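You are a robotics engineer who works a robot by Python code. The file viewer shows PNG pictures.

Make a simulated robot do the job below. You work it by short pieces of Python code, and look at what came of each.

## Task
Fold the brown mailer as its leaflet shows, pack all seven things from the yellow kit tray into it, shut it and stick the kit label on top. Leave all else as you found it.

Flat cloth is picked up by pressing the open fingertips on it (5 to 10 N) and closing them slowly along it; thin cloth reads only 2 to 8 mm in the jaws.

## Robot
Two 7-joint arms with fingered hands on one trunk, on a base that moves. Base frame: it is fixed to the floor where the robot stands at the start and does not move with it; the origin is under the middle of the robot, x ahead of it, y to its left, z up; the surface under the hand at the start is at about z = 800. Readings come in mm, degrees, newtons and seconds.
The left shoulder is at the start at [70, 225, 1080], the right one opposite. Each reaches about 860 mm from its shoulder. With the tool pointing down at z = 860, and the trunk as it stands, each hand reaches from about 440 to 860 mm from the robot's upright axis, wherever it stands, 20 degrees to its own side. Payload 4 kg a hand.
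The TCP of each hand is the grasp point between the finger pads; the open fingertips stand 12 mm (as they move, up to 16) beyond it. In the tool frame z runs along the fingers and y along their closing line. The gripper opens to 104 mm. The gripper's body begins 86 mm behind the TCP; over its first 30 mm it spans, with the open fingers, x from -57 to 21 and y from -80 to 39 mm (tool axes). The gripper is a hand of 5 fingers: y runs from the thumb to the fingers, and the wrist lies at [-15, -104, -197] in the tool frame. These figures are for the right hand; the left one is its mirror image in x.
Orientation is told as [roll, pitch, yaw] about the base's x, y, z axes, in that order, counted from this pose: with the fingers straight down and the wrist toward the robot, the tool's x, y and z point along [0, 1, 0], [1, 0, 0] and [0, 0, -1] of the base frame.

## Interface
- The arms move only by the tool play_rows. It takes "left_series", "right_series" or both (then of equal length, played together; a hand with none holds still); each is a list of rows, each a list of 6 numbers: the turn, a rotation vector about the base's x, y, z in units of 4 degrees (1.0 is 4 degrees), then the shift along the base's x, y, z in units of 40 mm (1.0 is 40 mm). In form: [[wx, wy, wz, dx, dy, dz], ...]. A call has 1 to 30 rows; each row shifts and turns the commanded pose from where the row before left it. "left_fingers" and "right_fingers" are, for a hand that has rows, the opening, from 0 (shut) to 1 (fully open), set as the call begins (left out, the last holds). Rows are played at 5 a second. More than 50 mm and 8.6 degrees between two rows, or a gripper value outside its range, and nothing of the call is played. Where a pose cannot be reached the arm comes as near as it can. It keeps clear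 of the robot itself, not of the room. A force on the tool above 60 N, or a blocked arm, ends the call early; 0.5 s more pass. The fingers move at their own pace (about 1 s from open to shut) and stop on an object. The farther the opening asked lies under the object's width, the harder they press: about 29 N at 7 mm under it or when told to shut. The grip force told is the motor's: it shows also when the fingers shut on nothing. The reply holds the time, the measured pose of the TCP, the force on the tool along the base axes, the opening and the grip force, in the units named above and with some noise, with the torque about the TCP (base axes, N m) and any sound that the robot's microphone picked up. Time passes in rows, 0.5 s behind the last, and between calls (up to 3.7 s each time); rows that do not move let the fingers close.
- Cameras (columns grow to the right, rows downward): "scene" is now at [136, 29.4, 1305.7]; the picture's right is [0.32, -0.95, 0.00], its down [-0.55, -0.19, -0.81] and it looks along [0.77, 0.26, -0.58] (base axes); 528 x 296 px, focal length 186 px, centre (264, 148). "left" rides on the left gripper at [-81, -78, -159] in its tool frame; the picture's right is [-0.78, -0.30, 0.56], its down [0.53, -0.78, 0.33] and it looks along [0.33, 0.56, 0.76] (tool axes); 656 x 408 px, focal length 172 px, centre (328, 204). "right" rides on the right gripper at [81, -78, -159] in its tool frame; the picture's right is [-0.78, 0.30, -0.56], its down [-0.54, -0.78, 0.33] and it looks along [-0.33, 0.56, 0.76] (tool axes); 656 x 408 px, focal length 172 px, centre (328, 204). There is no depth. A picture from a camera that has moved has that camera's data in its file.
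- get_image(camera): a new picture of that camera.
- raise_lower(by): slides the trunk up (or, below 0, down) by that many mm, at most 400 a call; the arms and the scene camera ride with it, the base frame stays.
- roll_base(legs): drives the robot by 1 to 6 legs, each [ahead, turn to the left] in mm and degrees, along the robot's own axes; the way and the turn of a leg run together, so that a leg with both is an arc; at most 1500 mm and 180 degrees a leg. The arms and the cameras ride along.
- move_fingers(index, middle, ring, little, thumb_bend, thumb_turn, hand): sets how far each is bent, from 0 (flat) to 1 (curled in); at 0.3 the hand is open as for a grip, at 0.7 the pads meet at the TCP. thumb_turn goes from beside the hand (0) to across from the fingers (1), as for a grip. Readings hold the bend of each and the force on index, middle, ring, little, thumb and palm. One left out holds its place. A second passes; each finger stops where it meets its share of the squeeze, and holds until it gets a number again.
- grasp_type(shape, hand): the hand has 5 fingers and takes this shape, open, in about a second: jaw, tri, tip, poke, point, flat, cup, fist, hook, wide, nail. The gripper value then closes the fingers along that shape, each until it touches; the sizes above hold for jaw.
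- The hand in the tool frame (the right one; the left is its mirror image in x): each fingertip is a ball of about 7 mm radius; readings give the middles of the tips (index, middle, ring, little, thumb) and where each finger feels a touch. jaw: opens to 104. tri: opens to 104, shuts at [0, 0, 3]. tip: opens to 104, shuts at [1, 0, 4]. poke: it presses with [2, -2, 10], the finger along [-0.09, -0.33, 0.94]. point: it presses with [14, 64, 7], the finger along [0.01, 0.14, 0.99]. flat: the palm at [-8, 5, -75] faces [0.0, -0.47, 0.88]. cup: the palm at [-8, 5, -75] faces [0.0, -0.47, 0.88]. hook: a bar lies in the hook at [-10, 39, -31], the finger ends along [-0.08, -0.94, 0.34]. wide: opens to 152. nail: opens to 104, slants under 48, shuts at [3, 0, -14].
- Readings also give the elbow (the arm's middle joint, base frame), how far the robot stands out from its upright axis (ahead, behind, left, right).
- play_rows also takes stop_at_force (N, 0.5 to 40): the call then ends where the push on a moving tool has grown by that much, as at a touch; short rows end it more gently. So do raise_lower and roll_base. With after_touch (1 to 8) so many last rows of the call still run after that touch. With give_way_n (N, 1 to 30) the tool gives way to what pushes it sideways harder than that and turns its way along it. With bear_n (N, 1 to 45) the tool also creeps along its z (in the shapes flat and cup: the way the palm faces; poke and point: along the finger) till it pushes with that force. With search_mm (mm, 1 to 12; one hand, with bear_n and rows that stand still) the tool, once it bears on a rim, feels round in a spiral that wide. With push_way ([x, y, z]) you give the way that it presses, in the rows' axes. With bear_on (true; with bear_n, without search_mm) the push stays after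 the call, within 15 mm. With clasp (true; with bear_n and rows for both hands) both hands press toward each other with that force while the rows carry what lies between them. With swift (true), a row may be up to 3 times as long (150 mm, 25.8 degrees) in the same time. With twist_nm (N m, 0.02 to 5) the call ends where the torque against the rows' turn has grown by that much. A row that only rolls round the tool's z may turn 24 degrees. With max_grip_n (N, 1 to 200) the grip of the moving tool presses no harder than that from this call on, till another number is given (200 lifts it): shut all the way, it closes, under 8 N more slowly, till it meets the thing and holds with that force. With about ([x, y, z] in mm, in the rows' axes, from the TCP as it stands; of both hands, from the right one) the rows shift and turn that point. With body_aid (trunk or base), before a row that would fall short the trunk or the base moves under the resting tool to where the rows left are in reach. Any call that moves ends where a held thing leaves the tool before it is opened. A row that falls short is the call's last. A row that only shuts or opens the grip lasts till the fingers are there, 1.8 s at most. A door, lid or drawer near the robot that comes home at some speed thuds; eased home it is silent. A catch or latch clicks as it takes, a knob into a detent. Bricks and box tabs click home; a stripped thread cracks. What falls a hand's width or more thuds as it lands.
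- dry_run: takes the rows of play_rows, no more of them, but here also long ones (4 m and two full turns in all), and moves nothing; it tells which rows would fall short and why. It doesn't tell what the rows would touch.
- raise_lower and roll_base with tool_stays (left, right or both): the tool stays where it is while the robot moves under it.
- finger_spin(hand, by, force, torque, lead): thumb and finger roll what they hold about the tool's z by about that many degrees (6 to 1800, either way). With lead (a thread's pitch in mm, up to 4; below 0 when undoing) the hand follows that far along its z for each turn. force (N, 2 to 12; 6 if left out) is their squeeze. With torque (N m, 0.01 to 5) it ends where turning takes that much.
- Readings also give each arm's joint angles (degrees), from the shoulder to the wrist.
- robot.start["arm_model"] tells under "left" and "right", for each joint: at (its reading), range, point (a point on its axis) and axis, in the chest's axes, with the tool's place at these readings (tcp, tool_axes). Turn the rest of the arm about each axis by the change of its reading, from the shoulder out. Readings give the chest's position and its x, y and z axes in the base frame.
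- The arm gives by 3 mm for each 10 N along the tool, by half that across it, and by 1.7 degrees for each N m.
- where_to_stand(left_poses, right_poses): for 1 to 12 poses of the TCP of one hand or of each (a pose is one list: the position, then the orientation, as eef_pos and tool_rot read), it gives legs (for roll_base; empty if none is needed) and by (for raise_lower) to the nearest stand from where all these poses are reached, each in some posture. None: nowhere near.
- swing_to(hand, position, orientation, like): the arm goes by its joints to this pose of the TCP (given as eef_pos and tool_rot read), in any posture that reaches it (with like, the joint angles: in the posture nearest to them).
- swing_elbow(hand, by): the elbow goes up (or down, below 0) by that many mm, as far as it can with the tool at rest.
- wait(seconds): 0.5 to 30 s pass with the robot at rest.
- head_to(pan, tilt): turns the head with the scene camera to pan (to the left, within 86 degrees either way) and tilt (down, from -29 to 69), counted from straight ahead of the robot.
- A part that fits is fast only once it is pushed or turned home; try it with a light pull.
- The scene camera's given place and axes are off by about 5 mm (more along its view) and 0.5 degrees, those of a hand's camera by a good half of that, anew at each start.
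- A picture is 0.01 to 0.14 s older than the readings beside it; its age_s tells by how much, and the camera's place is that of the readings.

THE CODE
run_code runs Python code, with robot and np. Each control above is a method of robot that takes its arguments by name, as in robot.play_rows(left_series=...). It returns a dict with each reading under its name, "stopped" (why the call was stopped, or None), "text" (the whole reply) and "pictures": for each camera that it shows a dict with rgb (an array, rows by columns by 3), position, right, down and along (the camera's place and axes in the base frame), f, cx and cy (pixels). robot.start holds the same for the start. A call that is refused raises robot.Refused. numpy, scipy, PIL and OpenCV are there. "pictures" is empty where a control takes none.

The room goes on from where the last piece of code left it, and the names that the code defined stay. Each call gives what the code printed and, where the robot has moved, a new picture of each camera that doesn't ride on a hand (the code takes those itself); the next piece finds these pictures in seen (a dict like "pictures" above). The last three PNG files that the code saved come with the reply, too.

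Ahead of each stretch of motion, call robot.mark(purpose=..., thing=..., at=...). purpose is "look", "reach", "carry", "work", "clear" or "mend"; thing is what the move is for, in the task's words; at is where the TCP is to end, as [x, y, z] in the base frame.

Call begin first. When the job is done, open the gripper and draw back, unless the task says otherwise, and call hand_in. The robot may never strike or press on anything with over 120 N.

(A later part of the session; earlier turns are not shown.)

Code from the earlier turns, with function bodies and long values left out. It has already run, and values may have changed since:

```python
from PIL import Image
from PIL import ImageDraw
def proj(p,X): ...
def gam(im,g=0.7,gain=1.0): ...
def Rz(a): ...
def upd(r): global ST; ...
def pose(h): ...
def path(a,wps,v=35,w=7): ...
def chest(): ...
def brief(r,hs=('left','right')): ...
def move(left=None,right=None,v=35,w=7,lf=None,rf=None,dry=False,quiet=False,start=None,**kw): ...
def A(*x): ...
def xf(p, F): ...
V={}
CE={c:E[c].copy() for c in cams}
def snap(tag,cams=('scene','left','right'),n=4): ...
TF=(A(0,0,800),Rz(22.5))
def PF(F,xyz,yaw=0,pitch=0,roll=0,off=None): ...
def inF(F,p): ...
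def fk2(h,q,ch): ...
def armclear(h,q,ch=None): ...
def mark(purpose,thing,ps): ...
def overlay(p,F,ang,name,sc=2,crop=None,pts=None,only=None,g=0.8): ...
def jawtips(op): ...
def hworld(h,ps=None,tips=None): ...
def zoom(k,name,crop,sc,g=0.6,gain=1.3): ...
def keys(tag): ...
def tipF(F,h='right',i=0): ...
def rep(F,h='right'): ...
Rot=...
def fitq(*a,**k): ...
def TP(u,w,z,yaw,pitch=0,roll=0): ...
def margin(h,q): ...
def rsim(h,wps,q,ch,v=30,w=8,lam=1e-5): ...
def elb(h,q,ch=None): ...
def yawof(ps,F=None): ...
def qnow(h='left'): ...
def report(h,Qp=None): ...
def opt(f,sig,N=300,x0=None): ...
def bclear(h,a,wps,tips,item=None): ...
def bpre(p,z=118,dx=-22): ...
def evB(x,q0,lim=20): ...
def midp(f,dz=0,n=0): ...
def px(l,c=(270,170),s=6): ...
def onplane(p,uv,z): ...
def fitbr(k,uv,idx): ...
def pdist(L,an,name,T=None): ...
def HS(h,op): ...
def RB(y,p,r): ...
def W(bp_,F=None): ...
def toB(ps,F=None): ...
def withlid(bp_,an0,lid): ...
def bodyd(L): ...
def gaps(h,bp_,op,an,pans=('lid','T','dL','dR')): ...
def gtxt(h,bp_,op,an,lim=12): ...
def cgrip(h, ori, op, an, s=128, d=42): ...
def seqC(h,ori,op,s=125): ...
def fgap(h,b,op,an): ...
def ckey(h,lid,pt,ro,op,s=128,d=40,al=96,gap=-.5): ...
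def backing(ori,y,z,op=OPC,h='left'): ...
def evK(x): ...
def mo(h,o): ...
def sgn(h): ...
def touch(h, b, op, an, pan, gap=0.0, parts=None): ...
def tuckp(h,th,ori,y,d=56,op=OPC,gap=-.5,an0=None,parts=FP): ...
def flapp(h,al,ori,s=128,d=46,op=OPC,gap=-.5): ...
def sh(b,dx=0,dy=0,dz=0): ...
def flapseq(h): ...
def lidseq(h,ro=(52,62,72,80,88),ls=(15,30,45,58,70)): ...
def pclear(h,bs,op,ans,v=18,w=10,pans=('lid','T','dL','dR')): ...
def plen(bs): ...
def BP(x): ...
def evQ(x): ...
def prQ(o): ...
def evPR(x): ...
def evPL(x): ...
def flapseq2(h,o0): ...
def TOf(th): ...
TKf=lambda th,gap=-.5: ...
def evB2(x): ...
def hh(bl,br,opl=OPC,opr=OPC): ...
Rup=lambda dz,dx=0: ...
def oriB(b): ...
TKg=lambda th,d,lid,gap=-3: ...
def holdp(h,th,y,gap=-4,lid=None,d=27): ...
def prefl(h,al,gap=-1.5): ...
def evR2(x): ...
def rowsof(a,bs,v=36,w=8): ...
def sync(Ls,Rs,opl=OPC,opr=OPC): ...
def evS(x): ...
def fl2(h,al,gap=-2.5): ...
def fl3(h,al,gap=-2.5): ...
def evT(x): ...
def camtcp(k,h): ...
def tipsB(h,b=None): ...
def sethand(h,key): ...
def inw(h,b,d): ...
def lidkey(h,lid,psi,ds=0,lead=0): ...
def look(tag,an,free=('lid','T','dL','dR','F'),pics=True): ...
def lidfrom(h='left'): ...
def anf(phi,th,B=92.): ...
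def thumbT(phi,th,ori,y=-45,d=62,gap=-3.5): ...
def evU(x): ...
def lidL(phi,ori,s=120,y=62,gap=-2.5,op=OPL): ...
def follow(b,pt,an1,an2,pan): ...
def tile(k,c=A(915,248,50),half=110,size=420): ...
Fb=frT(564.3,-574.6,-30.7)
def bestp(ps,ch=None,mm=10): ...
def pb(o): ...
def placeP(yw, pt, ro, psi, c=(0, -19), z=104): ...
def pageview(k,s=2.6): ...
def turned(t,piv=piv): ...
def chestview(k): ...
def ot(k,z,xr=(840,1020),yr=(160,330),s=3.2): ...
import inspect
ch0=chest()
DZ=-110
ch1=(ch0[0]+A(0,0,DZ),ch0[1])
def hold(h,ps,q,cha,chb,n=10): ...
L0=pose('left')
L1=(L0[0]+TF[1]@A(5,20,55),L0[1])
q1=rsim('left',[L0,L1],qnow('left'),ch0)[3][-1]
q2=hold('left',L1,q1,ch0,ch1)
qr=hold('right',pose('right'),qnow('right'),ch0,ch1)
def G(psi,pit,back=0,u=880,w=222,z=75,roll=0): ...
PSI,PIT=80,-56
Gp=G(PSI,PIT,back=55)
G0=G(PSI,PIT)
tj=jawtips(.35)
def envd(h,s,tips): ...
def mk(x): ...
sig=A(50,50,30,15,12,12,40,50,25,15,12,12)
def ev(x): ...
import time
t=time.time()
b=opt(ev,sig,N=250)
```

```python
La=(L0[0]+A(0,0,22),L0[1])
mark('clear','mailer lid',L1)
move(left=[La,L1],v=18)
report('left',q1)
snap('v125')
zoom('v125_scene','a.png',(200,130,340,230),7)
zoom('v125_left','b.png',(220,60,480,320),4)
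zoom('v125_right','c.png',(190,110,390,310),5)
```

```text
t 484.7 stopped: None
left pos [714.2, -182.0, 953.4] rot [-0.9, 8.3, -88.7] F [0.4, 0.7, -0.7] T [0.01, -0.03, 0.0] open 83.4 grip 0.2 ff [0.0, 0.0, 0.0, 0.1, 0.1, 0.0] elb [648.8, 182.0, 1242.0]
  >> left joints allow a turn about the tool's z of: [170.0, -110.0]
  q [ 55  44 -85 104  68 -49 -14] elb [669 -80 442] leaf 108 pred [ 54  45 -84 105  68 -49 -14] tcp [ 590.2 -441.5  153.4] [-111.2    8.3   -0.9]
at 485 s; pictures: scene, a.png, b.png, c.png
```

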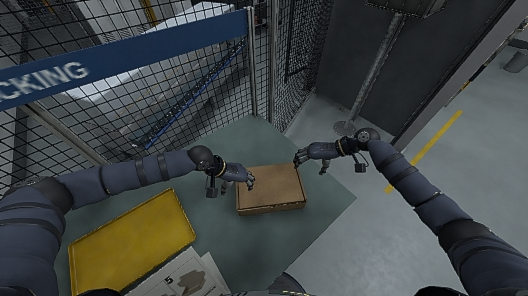

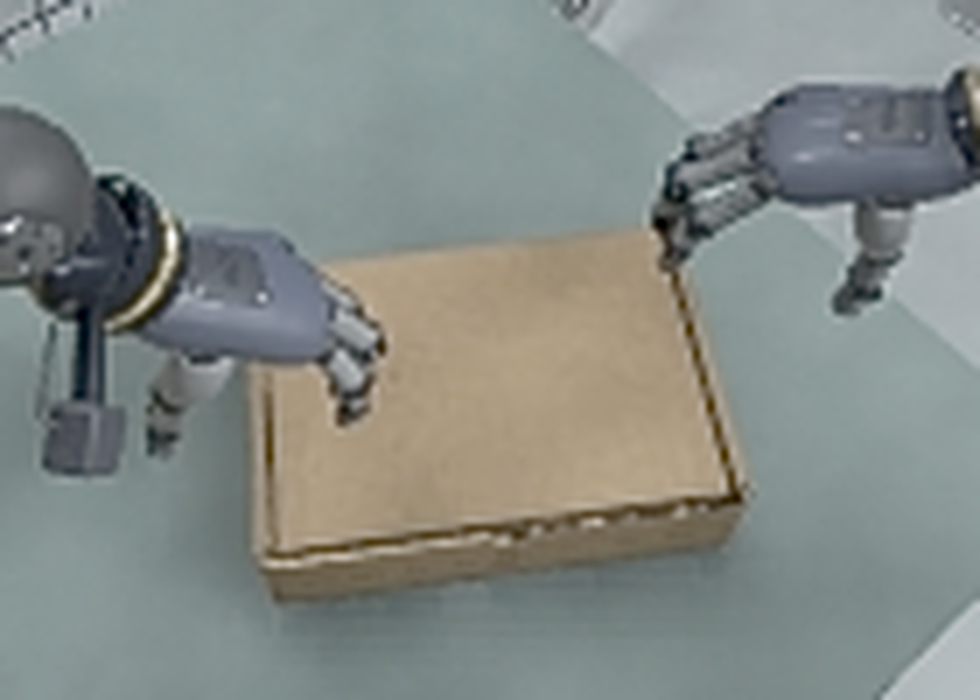

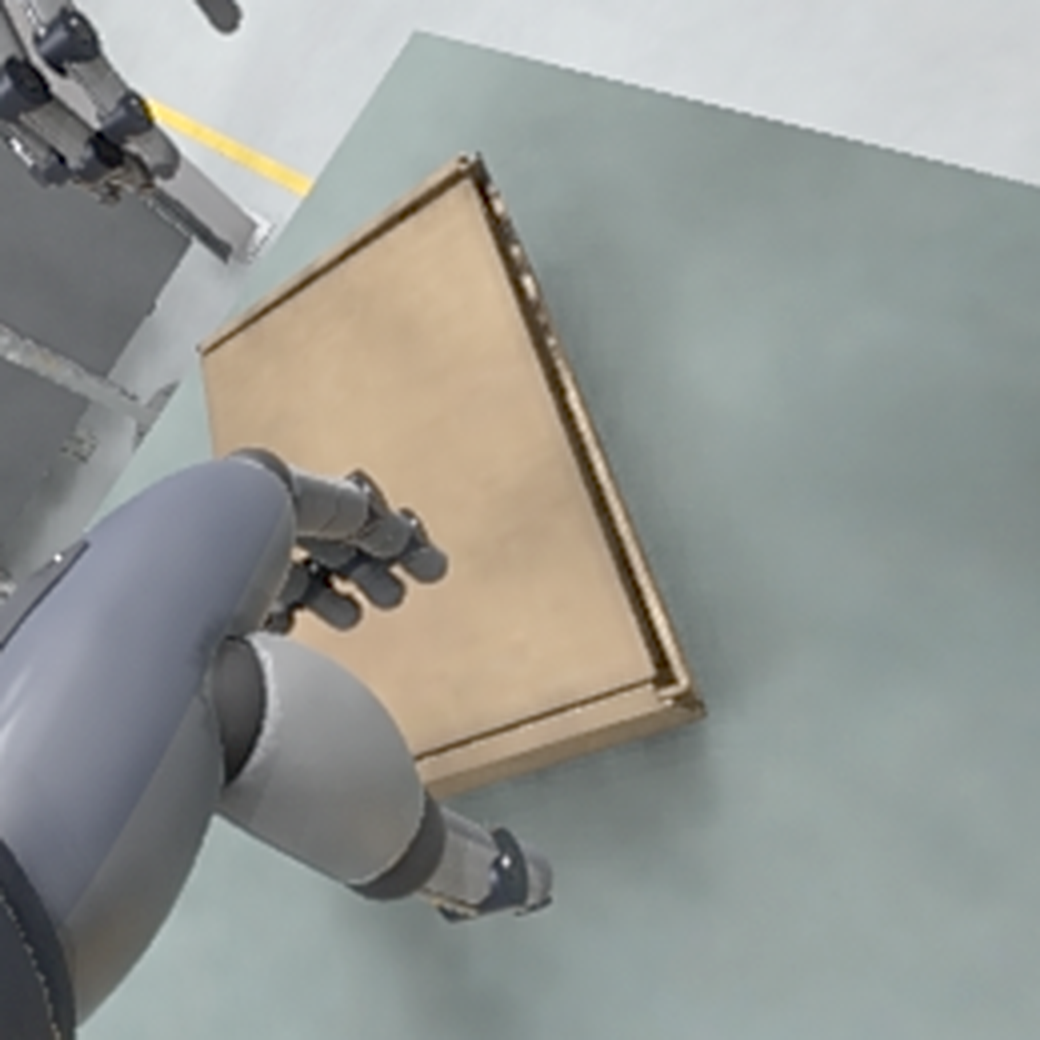

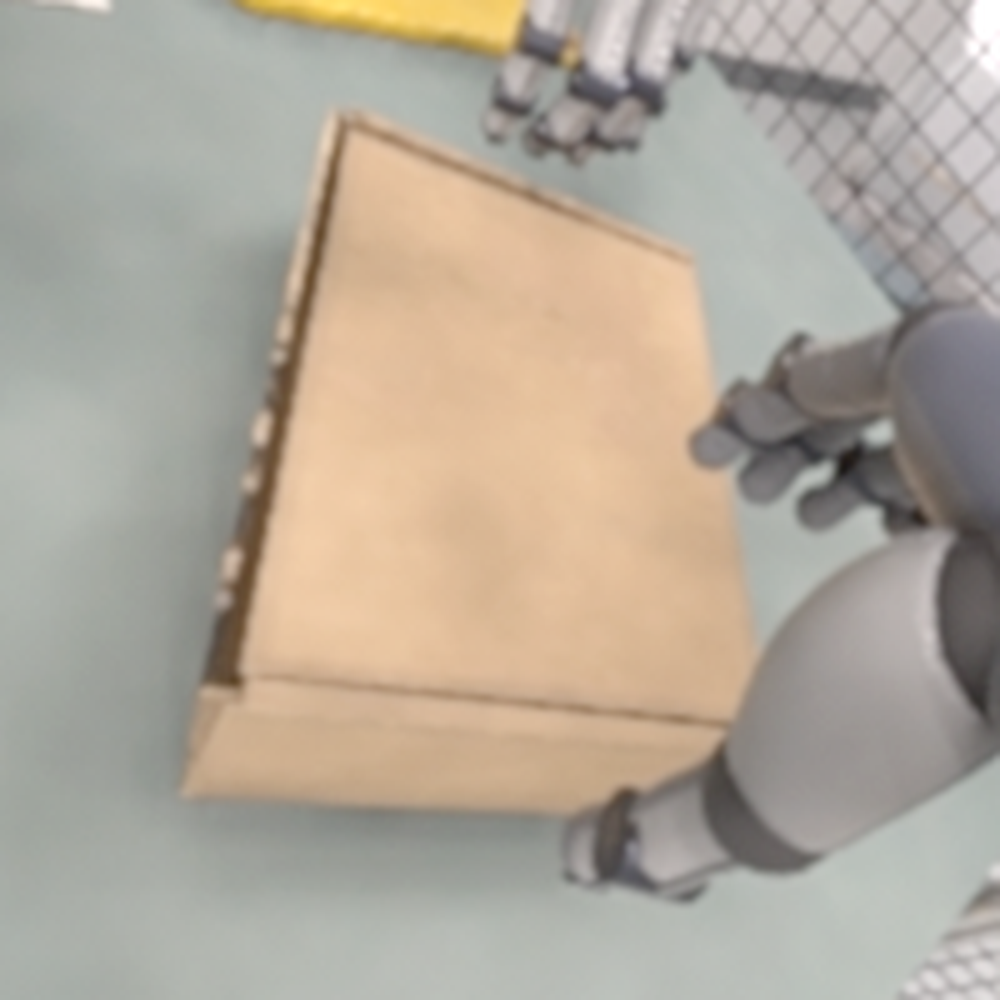

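```python
a=V['v124_right']['rgb'][110:310,190:390];b_=V['v125_right']['rgb'][110:310,190:390]
d=np.clip(128+3*(b_.astype(int)-a.astype(int)),0,255).astype(np.uint8)
Image.fromarray(np.concatenate([a,b_,d],1)).resize((1800,600),Image.BICUBIC).save('a.png')
o=fitq(keys('v125'),Fb,anf(90,88),['lid']);print(o[4])
overlay(V['v125_left'],o[0],o[1],'b.png',4,(220,60,480,320))
```

```text
pose [ 564.8 -574.6] yaw -31.2 {'lid': (np.float64(85.9), 0)} n 238 med 0.53
at 485 s; pictures: a.png, b.png
```

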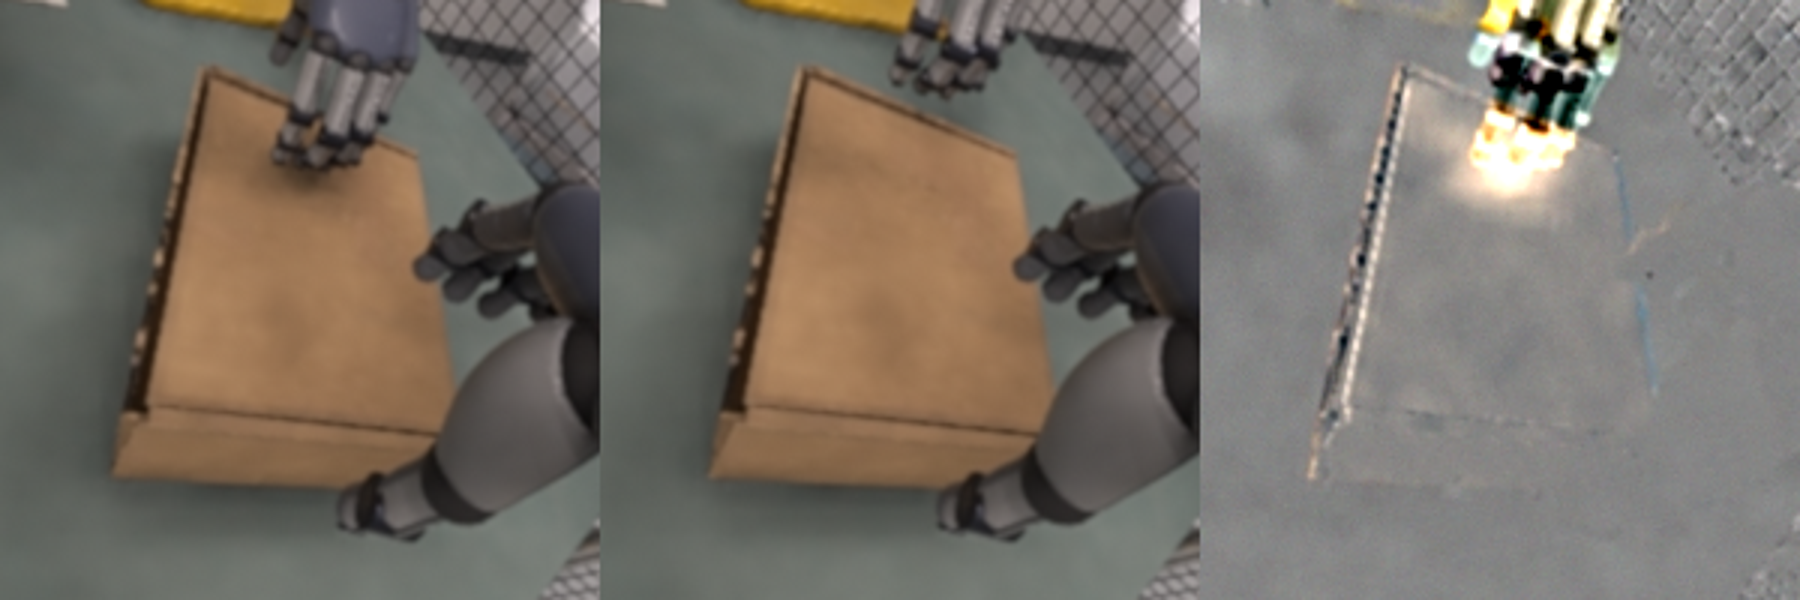

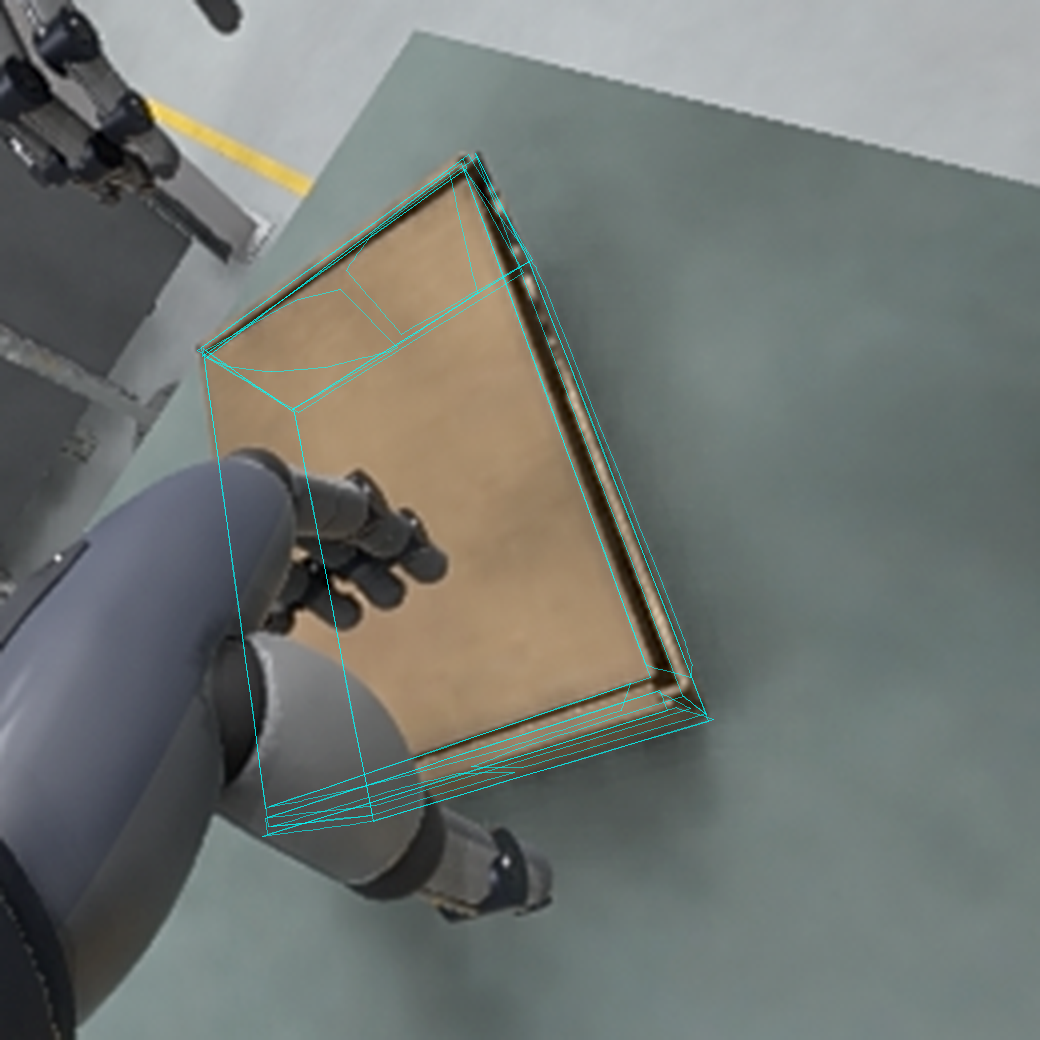

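```python
Fb=o[0];print(inF(TF,Fb[0]))
L1=pose('left');ch0=chest();print(inF(TF,ch0[0]))
res={}
for DZ in (-90,-110):
    ch1=(ch0[0]+A(0,0,DZ),ch0[1]);q2=hold('left',L1,qnow('left'),ch0,ch1)
    Gp=G(80,-55,back=55);G0=G(80,-55)
    def ev(x):
        v1,v2=mk(x);M,C,J6,Q=rsim('left',[L1,v1,v2,Gp,G0],q2.copy(),ch1)
        e=np.array([envd('left',s,tj) for s in path(L1,[v1,v2,Gp],v=60,w=20)]);e[-3:,2]=99;e=e.min(0)
        sc=min(M,24)*2.5+min(C,85)+min(J6,25)*.6+2*min(e.min(),25)-1.0*np.sum((x/sig)**2)
        return sc,x,M,C,J6,e,Q
    t=time.time();b=opt(ev,sig,N=350,x0=b[1]);res[DZ]=b;print(DZ,time.time()-t);print(np.round(b[1]),np.round(b[2:5]),b[5].round(),[q.round().astype(int) for q in b[6]])
```

```text
[ 564.8  -574.55    0.  ]
[ 181.74 -258.42  585.5 ]
-90 23.48244547843933
[ 12.  10.   9.  -4.   9. -15.   9.  43.   1.  -9.  12. -15.] [17. 85. 25.] [ 26. 103.  54.  54.] [array([ 49,  89, -76, 123,  66, -31,  37]), array([  65,  105, -120,  120,  -20,  -62,  149]), array([  52,   56, -121,   50,   40,  -96,  150]), array([  48,   57, -121,   41,   41,  -88,  148])]
-110 30.708547592163086
[ 12.  25.  31.  -4.   4. -12.  56.  30.   8.  -9.  11. -14.] [17. 87. 25.] [ 26. 103.  56.  57.] [array([ 52,  96, -76, 130,  61, -28,  41]), array([  79,  105, -122,  116,  -10,  -59,  136]), array([  59,   58, -127,   56,   42,  -98,  152]), array([  55,   60, -128,   48,   43,  -89,  150])]
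at 485 s; pictures: none, as the robot has not moved
```

```python
DZ=-110;ch1=(ch0[0]+A(0,0,DZ),ch0[1]);bL=res[DZ];v1,v2=mk(bL[1]);qG=bL[6][-1]
for q in bL[6]: print(np.round(elb('left',q,ch1)))
Gl=(G0[0]+TF[1]@A(-25,-25,60),G0[1])
Pl=PF(Fb,(46,7,150),-100,-53);Pd=PF(Fb,(46,7,105),-100,-53)
for b_ in bestp(Pd,ch1)[:6]: print(np.round(b_[1]).astype(int),round(b_[2]),round(b_[3]),np.round(b_[4]),np.round(b_[5]))
print(inF(TF,Pl[0]),yawof(Pl))
qGl=rsim('left',[G0,Gl],qG.copy(),ch1);print(qGl)
```

```text
[569. 143. 490.]
[520. 173. 478.]
[663.  -2. 369.]
[656.   8. 362.]
[  60   22 -101   48    9   67   52] 36 77 [ 653. -206.  317.] [ 764. -436.  140.]
[  64   21 -111   48   19   68   48] 36 87 [ 659. -216.  333.] [ 764. -436.  140.]
[  68   19 -122   48   30   70   44] 25 95 [ 661. -229.  347.] [ 764. -436.  140.]
[ 56  23 -90  48  -2  67  57] 36 67 [ 646. -198.  301.] [ 764. -436.  140.]
[  71   17 -132   48 -140  -73 -140] 15 102 [ 661. -243.  361.] [ 764. -436.  140.]
[  71   17 -132   48   40   73   40] 15 102 [ 661. -243.  361.] [ 764. -436.  140.]
[ 607.78 -592.36  150.  ] [-131.16  -53.      0.  ]
(np.float64(11.889855718465753), np.float64(115.5863670892476), np.float64(94.13621379731468), [array([  69.57,   71.81, -129.87,   72.6 ,   34.5 , -103.11,  149.73])])
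at 485 s; pictures: none, as the robot has not moved
```

```python
qa=qGl[3][-1]
bb=bestp(Pl,ch1)
for b_ in bb[:5]: print(np.round(b_[1]).astype(int),round(b_[2]),round(b_[3]))
qb=[x[1] for x in bb if x[1][5]>0][0]
W_=[]
for t in np.linspace(0,1,11):
    q=qa+(qb-qa)*t;p,R,Pj,_=fk2('left',q,ch1);W_.append((p,R))
    print(np.round(inF(TF,p)).astype(int),np.round(yawof((p,R))).astype(int),'leaf %.0f'%armclear('left',q,ch1)[0],np.round(envd('left',(p,R),jawtips(0))).astype(int),'wr',np.round(inF(TF,Pj[5])).astype(int))
o_=rsim('left',W_,qa.copy(),ch1);print(o_[:3]);print(np.round(o_[3]).astype(int))
```

```text
[ 60  28 -90  59  -2  62  61] 47 83
[  65   27 -101   59    9   62   55] 46 96
[  70   26 -112   59   20   63   50] 35 108
[ 54  27 -79  59 -13  62  66] 47 70
[  75   24 -123   59   31   66   45] 24 118
[855 197 135] [ 80 -55   0] leaf 133 [ 97 119  44 427] wr [802 -19 163]
[913 120  77] [ 60 -40   7] leaf 130 [ 62 107  45 396] wr [815 -62 162]
[953  20  31] [ 41 -27   7] leaf 126 [ 17  72 125 363] wr [ 823 -107  161]
[971 -94  -1] [ 22 -16   4] leaf 122 [-13  51 228 309] wr [ 827 -152  161]
[ 963 -212  -16] [ 2 -9 -1] leaf 118 [-27  53 339 238] wr [ 828 -197  162]
[ 933 -323  -14] [-19  -8  -8] leaf 113 [-26  72 391 179] wr [ 825 -240  163]
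[ 882 -421    2] [-40 -11 -15] leaf 108 [-10 107 434 140] wr [ 818 -283  166]
[ 818 -499   30] [-61 -19 -18] leaf 102 [ 18 160 476  97] wr [ 808 -324  169]
[ 746 -554   67] [-81 -30 -19] leaf 96 [ 53 207 517  29] wr [ 796 -364  174]
[ 674 -584  108] [-103  -42  -14] leaf 90 [ 93 222 556   7] wr [ 781 -401  179]
[ 608 -592  150] [-131  -53    0] leaf 83 [134 239 594  47] wr [ 764 -436  185]
(np.float64(15.505313011004304), np.float64(60.920482583845526), np.float64(0.5048593043342767))
[[  70   67 -129   71   32  -86  142]
 [  71   62 -128   70   29  -69  134]
 [  72   57 -127   68   26  -52  127]
 [  72   52 -127   67   21  -35  122]
 [  72   47 -124   66   10  -19  121]
 [  66   45 -110   64   -8   -4  120]
 [  57   41  -91   63  -18   13  108]
 [  53   36  -80   62  -20   30   94]
 [  51   31  -75   60  -20   47   81]
 [  51   26  -72   59  -20   63   70]]
at 485 s; pictures: none, as the robot has not moved
```

```python
mark('reach','kit label',G0)
r=upd(robot.raise_lower(by=-110,tool_stays='both'));brief(r)
print(inF(TF,chest()[0]));report('left',q2);report('right')
```

```text
t 487.0 stopped: None
left pos [714.6, -182.1, 953.8] rot [-1.0, 8.3, -88.7] F [0.3, 0.8, 0.0] T [-0.04, 0.02, 0.0] open 83.4 grip 0.1 ff [0.1, 0.0, 0.1, 0.0, 0.0, 0.0] elb [662.4, 193.4, 1178.6]
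right pos [706.9, -460.6, 988.0] rot [5.0, -12.2, 61.4] F [0.1, -0.7, -0.8] T [0.01, 0.02, 0.0] open 83.2 grip 0.0 ff [0.0, 0.1, 0.1, 0.0, 0.0, 0.1] elb [370.6, -657.4, 1085.0]
[ 181.88 -259.13  474.9 ]
  q [ 65  48 -80 114  76 -60  -9] elb [686 -75 379] leaf 109 pred [ 65  48 -80 115  76 -60  -9] tcp [ 590.5 -441.7  153.8] [-111.2    8.3   -1. ]
  q [ 36  43 -32  97  93 -75 -46] elb [  91 -749  285] leaf 400  tcp [ 476.8 -696.1  188. ] [ 38.9 -12.2   5. ]
at 487 s; pictures: scene
```

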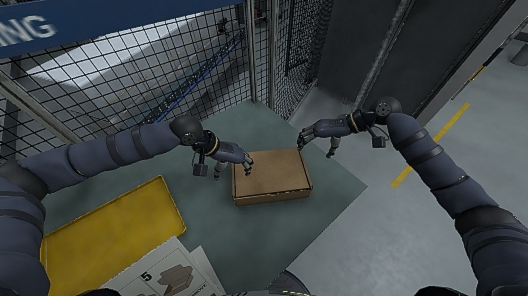

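```python
ch1=chest();L1=pose('left')
Gq=G(80,-55,back=85,z=82)
o_=rsim('left',[L1,v1,v2,Gq,Gp,G0],qnow('left'),ch1);print(np.round(o_[:3]),[q.round().astype(int) for q in o_[3]])
print(np.array([envd('left',s,tj) for s in path(L1,[v1,v2,Gq],v=40,w=8)]).min(0).round())
print(len(path(L1,[v1,v2,Gq],v=45,w=8.2)))
r=move(left=[v1,v2,Gq],v=45,w=8.2,dry=True)
print(r if not isinstance(r,dict) else r.get('text'))
```

```text
[12. 87. 25.] [array([ 52,  97, -76, 130,  62, -28,  41]), array([  80,  105, -122,  116,  -10,  -59,  135]), array([  61,   58, -127,   61,   42, -103,  152]), array([  59,   59, -127,   56,   42,  -98,  151]), array([  55,   60, -128,   49,   42,  -89,  150])]
[ 33. 109.  33.  57.]
27
27 every row is in reach
left fingertips at the last pose, as now bent (base frame): [[745.0, 491.0, 919.0], [728.0, 488.0, 919.0], [713.0, 482.0, 922.0], [700.0, 467.0, 931.0], [751.0, 435.0, 839.0]]
every row is in reach
left fingertips at the last pose, as now bent (base frame): [[745.0, 491.0, 919.0], [728.0, 488.0, 919.0], [713.0, 482.0, 922.0], [700.0, 467.0, 931.0], [751.0, 435.0, 839.0]]
at 487 s; pictures: scene
```

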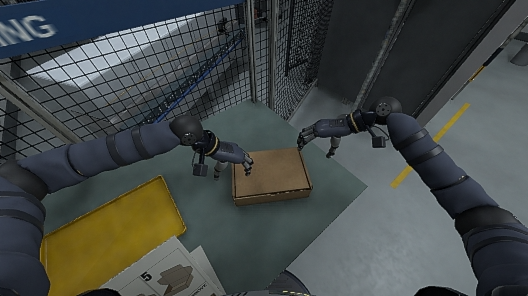

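```python
Gq=G(79,-50,back=80,z=84)
o_=rsim('left',[L1,v1,v2,Gq,G0],qnow('left'),ch1);print(np.round(o_[:3]),[q.round().astype(int) for q in o_[3]])
mark('reach','kit label',G0)
move(left=[v1,v2,Gq],v=45,w=8.2,lf=.2)
report('left',o_[3][2]);print(ST['left_fingertips']);rep(TF,'left')
snap('v126')
zoom('v126_left','a.png',(0,0,656,408),2)
zoom('v126_left','b.png',(250,100,450,300),5)
zoom('v126_right','c.png',(230,0,330,80),10)
```

```text
[15. 87. 25.] [array([ 52,  97, -76, 130,  62, -28,  41]), array([  80,  105, -122,  116,  -10,  -59,  135]), array([  65,   63, -128,   67,   41, -100,  152]), array([  55,   60, -129,   49,   43,  -89,  150])]
t 492.9 stopped: None
left pos [744.0, 463.7, 882.9] rot [-0.2, -49.9, 101.5] F [-0.5, 0.9, 0.2] T [0.03, 0.03, 0.0] open 29.4 grip 0.1 ff [0.0, 0.0, 0.0, 0.1, 0.1, 0.0] elb [597.4, 271.9, 1184.5]
  >> left joints allow a turn about the tool's z of: [290.0, -40.0]
  q [  61   64 -121   67   37 -101  150] elb [656  23 384] leaf 114 pred [  65   63 -128   67   41 -100  152] tcp [864.8 143.7  82.9] [ 79.  -49.9  -0.2]
[[-5.9, 22.0, 4.1], [10.9, 22.9, 3.8], [28.0, 22.8, -0.9], [43.5, 24.4, -11.3], [0.4, -23.4, 2.5]]
   tips [[873.9, 159.5, 97.1], [857.5, 163.1, 97.9], [840.0, 162.8, 100.9], [861.9, 130.8, 63.4]] ff [0.0, 0.0, 0.0, 0.1, 0.1, 0.0] F [-0.1  1.   0.2] op 29.4 grip 0.1 []
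at 493 s; pictures: scene, a.png, b.png, c.png
```

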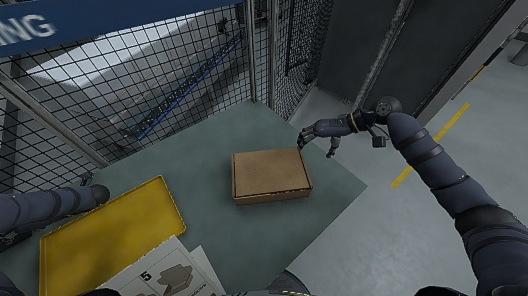

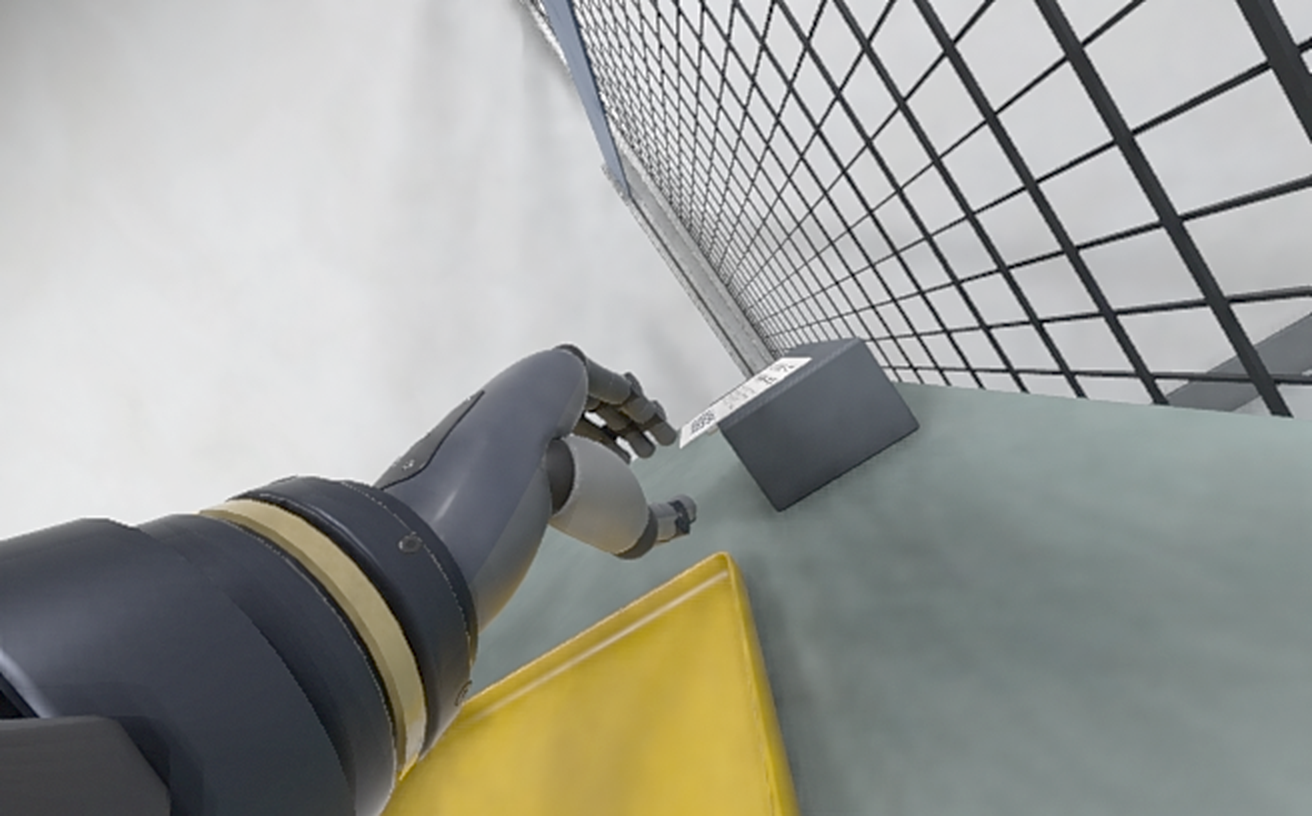

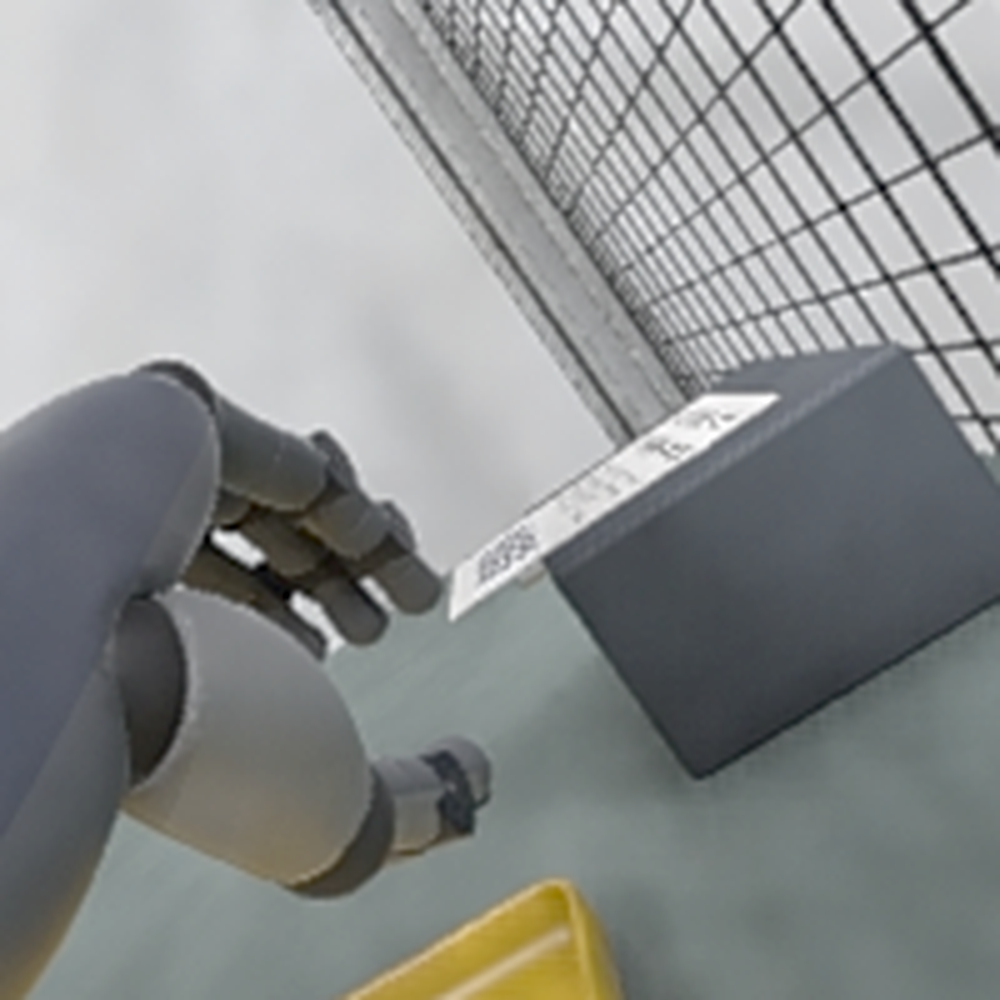

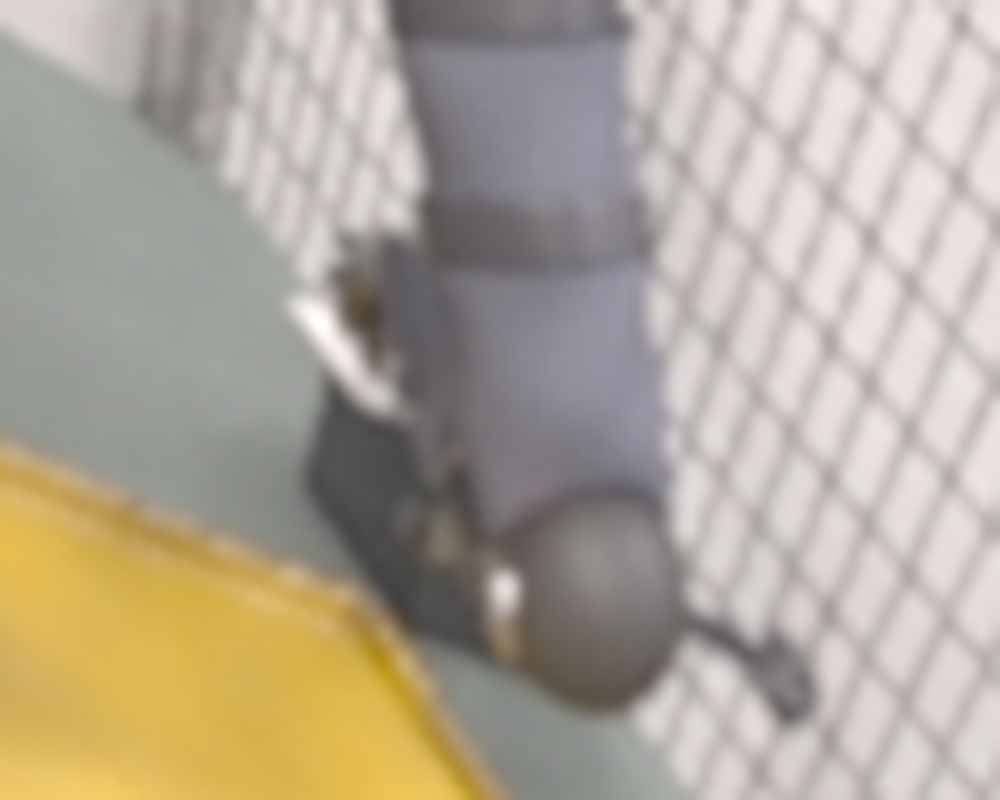

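```python
def ovl(k,name,crop,sc,polys,pts=(),F=TF,g=.6,gain=1.3):
    p=xf(V[k],F);x0,y0,x1,y1=crop
    I_=Image.fromarray(gam(p['rgb'],g,gain)[y0:y1,x0:x1]).resize(((x1-x0)*sc,(y1-y0)*sc),Image.BICUBIC);d=ImageDraw.Draw(I_)
    for P,col in polys:
        uv,w=proj(p,np.array(P,float));uv=(uv-A(x0,y0))*sc;d.line([tuple(x) for x in uv],fill=col,width=1)
    for c,r_,col in pts:
        uv,w=proj(p,np.array([c],float));u,v=(uv[0]-A(x0,y0))*sc;rr=r_*p['f']/w[0]*sc;d.ellipse([u-rr,v-rr,u+rr,v+rr],outline=col)
    I_.save(name)
def rect(u0,u1,w0,w1,z): return [(u0,w0,z),(u1,w0,z),(u1,w1,z),(u0,w1,z),(u0,w0,z)]
ovl('v126_left','a.png',(315,160,465,275),10,[(rect(865,985,209,286,74),(255,0,0)),(rect(897,1005,188,305,0),(0,255,255)),(rect(897,1005,188,305,73),(0,255,255))],[(tipF(TF,'left',i),7,(0,255,0)) for i in (0,1,2,4)])
zoom('v126_left','b.png',(330,170,420,240),14)
p=xf(V['v126_left'],TF);print(p['position'])
```

```text
[909.75 -41.8  128.75]
at 493 s; pictures: a.png, b.png
```

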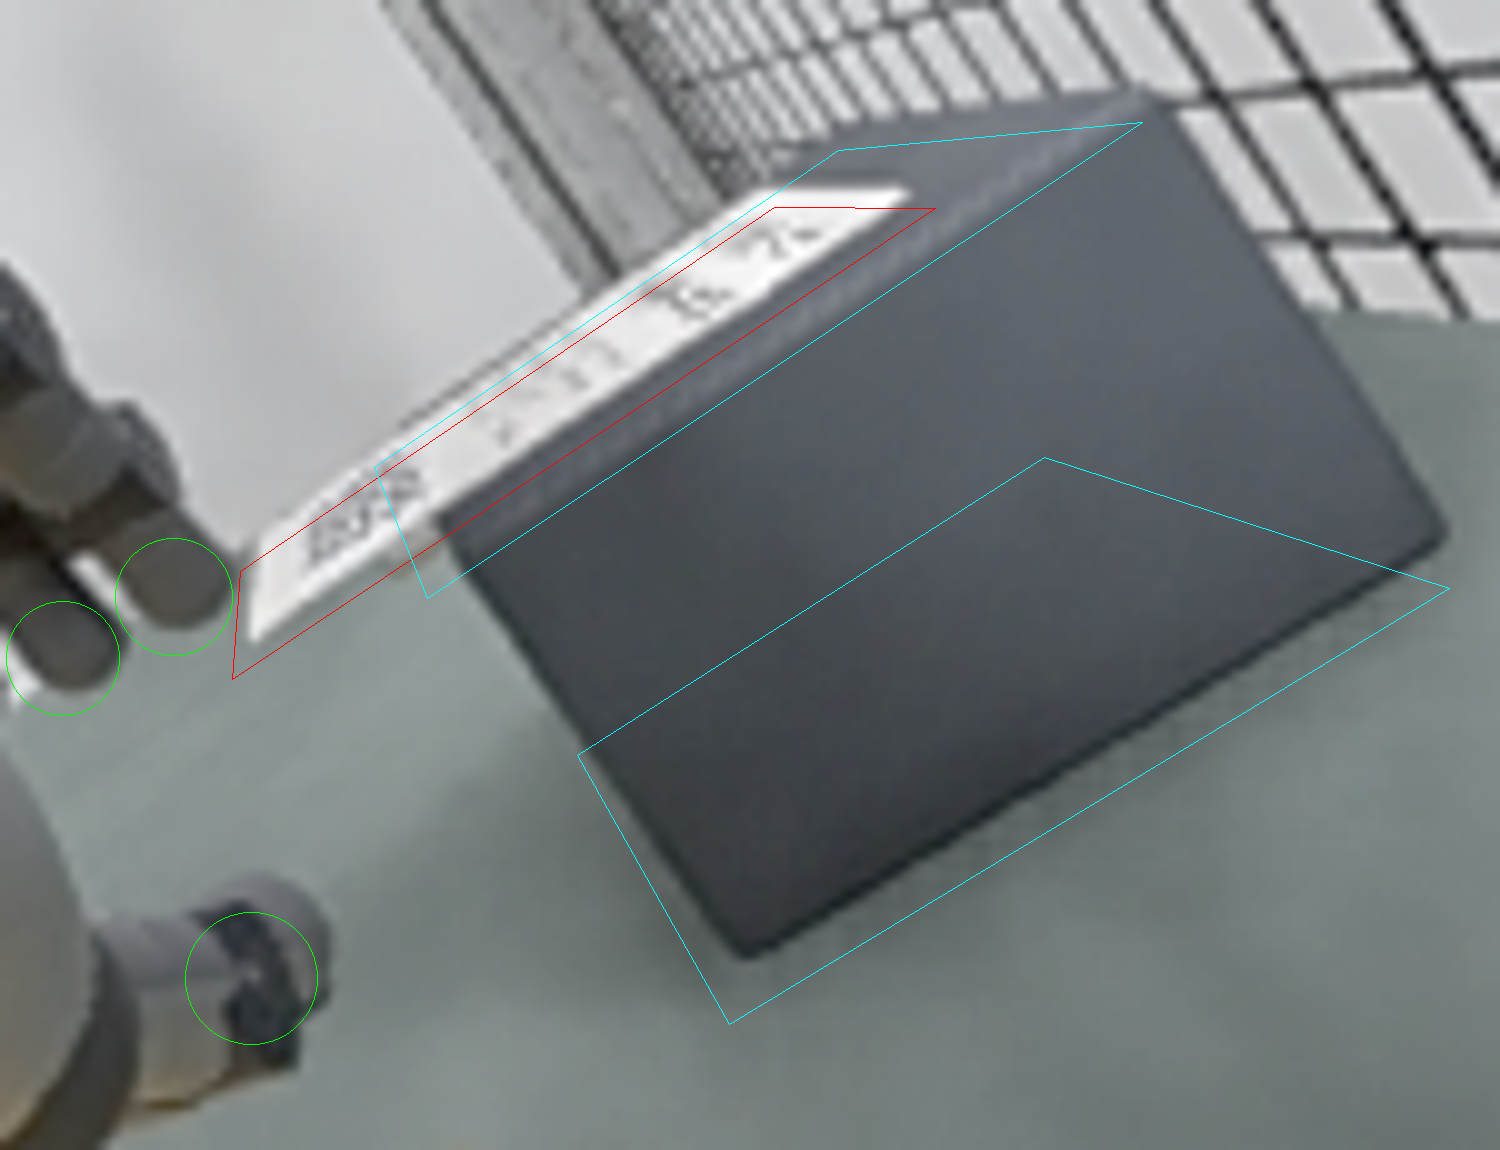

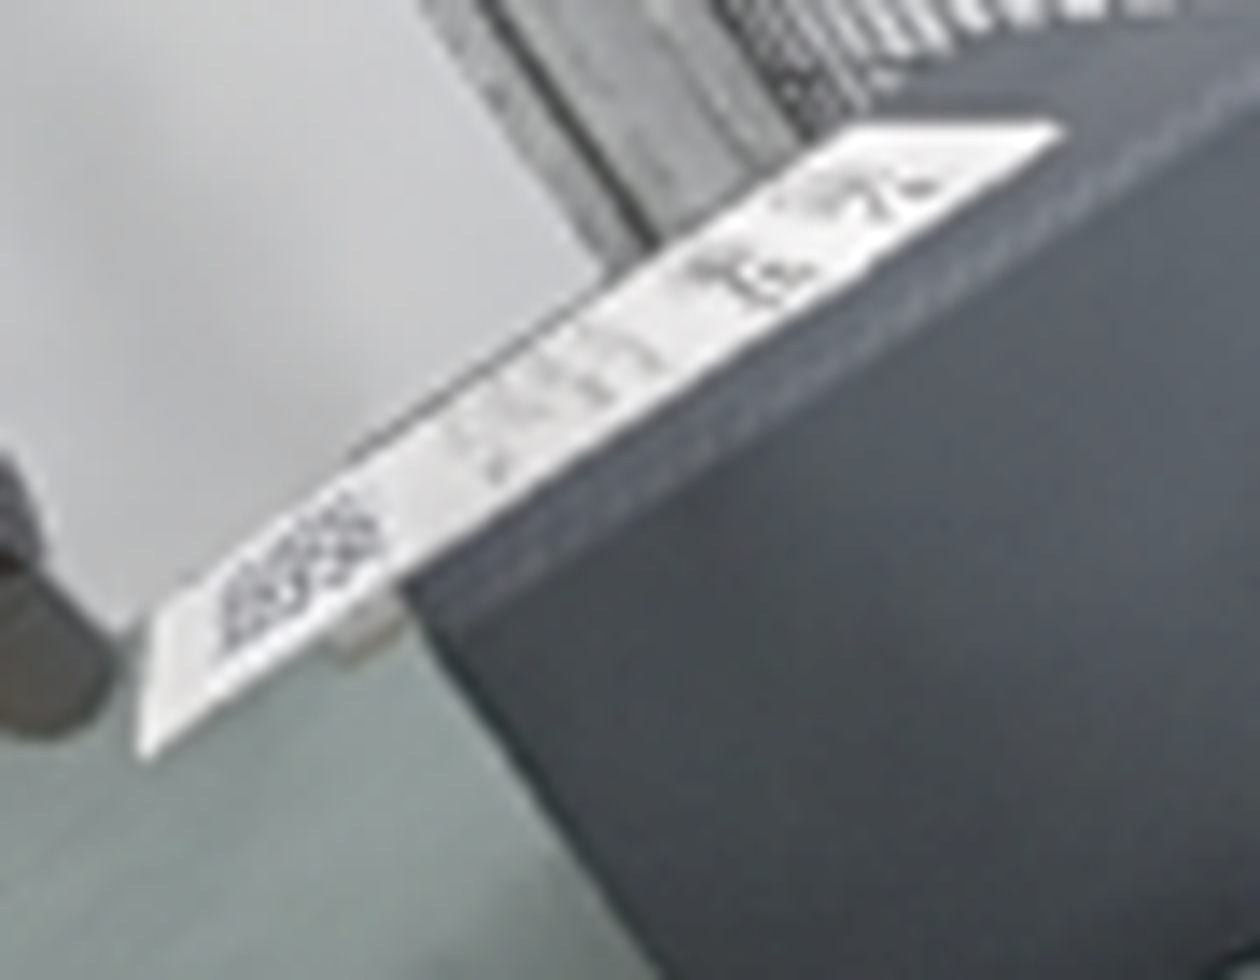

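```python
from scipy.optimize import least_squares
uvL=np.array([(330+143/14,170+762/14),(330+1066/14,170+128/14),(330+850/14,170+124/14),(330+152/14,170+606/14)])
def labC(x,L=120,Wd=77):
    R=Rz(x[3]);return np.array([A(x[0],x[1],x[2])+R@A(a,b,0) for a,b in ((0,0),(L,0),(L,Wd),(0,Wd))])
pr=dict(V['v126_left']);pr.update(V['v126_left']['raw'])
for nm,pp in (('corr',V['v126_left']),('raw',pr)):
    p=xf(pp,TF);print(nm,p['position'].round(1))
    for L,Wd in ((120,77),(115,75),(120,80)):
        s=least_squares(lambda x:(proj(p,labC(x,L,Wd))[0]-uvL).ravel(),[865,209,74,0]);print('  ',L,Wd,s.x.round(1),np.abs(s.fun).max().round(2))
    print('   disp bottom',onplane(p,[(389.7,256.3),(460,213.8)],0).round(1),'tray corner',onplane(p,[(362,276.5)],17).round(1))
    print('   label on z74',onplane(p,uvL,74).round(1).tolist())
    print('   tips',proj(p,np.array([tipF(TF,'left',i) for i in (0,1,4)]))[0].round(1).tolist())
print(CE)
```

```text
corr [909.8 -41.8 128.8]
   120 77 [868.4 226.4  74.6  -0.3] 0.94
   115 75 [870.1 215.   76.9  -0.4] 0.88
   120 80 [868.3 225.9  74.6  -0.5] 0.8
   disp bottom [[ 903.6  199.6    0. ]
 [1013.   198.8    0. ]] tray corner [[862.1 160.9  17. ]]
   label on z74 [[868.5, 222.4, 74.0], [989.4, 228.3, 74.0], [991.4, 317.2, 74.0], [869.1, 313.2, 74.0]]
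   tips [[332.4, 219.7], [321.3, 225.9], [340.2, 257.8]]
raw [911.3 -40.1 127.6]
   120 77 [869.5 228.1  73.7  -0.3] 0.92
   115 75 [871.2 216.7  75.9  -0.3] 0.87
   120 80 [869.4 227.6  73.6  -0.4] 0.78
   disp bottom [[ 904.7  199.5    0. ]
 [1013.3  198.7    0. ]] tray corner [[863.7 160.8  17. ]]
   label on z74 [[870.3, 219.5, 74.0], [989.0, 225.0, 74.0], [990.9, 312.6, 74.0], [870.7, 309.1, 74.0]]
   tips [[331.0, 219.9], [319.9, 226.1], [338.6, 258.4]]
{'left': array([ 0.02,  0.1 , -0.03, -2.08,  0.19, -1.52]), 'right': array([-0.07, -0.14,  0.05, -0.75,  1.47, -0.39]), 'scene': array([ 0.53, -0.28,  0.58, -2.04,  1.03,  0.27])}
at 493 s; pictures: none, as the robot has not moved
```

```python
c=A(925,250,74);cand=[]
for k,v in V.items():
    if not isinstance(v,dict) or 'position' not in v: continue
    try:
        p=xf(v,TF);uv,w=proj(p,c[None])
    except Exception as e: continue
    H,W_=v['rgb'].shape[:2]
    if w[0]>0 and 30<uv[0,0]<W_-30 and 25<uv[0,1]<H-25:
        d=p['position']-c;n=np.linalg.norm(d)
        uv2,_=proj(p,np.array([c,c+A(0,10,0)]))
        cand.append((np.linalg.norm(uv2[1]-uv2[0]),k,p['position'].round().astype(int).tolist(),round(n)))
cand.sort(reverse=True)
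for x in cand[:24]: print(round(x[0],1),x[1:])
```

```text
3.8 ('v100_left', [735, -2, 158], 327)
3.8 ('v0c_left', [472, 385, 328], 537)
3.8 ('v99_left', [729, 0, 190], 338)
2.8 ('v40_left', [310, -614, 166], 1064)
2.8 ('v122_right', [322, -534, 204], 997)
2.8 ('v121_right', [327, -536, 224], 999)
2.8 ('v120_right', [316, -527, 224], 999)
2.7 ('v1c_left', [424, 76, 514], 689)
2.7 ('v119_right', [282, -525, 301], 1032)
2.6 ('v41_left', [311, -616, 167], 1066)
2.3 ('v3_scene', [192, -559, 654], 1236)
2.3 ('v3c_scene', [192, -557, 653], 1234)
2.3 ('v6_left', [478, -639, 230], 1007)
2.2 ('v106_right', [497, -797, 380], 1172)
2.2 ('v3c_left', [448, -350, 513], 883)
2.2 ('v3_left', [448, -352, 511], 883)
2.2 ('v108_right', [469, -712, 379], 1108)
2.2 ('v35_left', [526, -596, 243], 950)
2.2 ('v0c_scene', [137, -23, 505], 939)
2.1 ('v107_right', [473, -774, 382], 1161)
2.1 ('v64_scene', [156, -730, 609], 1356)
2.1 ('v9_scene', [156, -730, 609], 1356)
2.1 ('v39_scene', [155, -729, 609], 1356)
2.1 ('v18_scene', [155, -730, 609], 1356)
at 493 s; pictures: none, as the robot has not moved
```

```python
ims=[]
for k in ('v100_left','v99_left','v0c_left','v1c_left'):
    p=xf(V[k],TF);uv,w=proj(p,c[None]);hw=int(p['f']*105/w[0]);u,v=uv[0].astype(int);hw=min(hw,u,v,656-u,408-v)
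    sc=max(1,700//(2*hw))+1
    ovl(k,'t.png',(u-hw,v-hw,u+hw,v+hw),sc,[(rect(865,985,209,286,74),(255,0,0)),(rect(869,989,222,299,74),(0,255,0)),(rect(903,1013,198,315,0),(0,255,255))])
    ims.append(np.array(Image.open('t.png').resize((700,700))))
Image.fromarray(np.concatenate([np.concatenate(ims[:2],1),np.concatenate(ims[2:],1)],0)).save('a.png')
import os;os.remove('t.png')
```

```text
at 493 s; pictures: a.png
```

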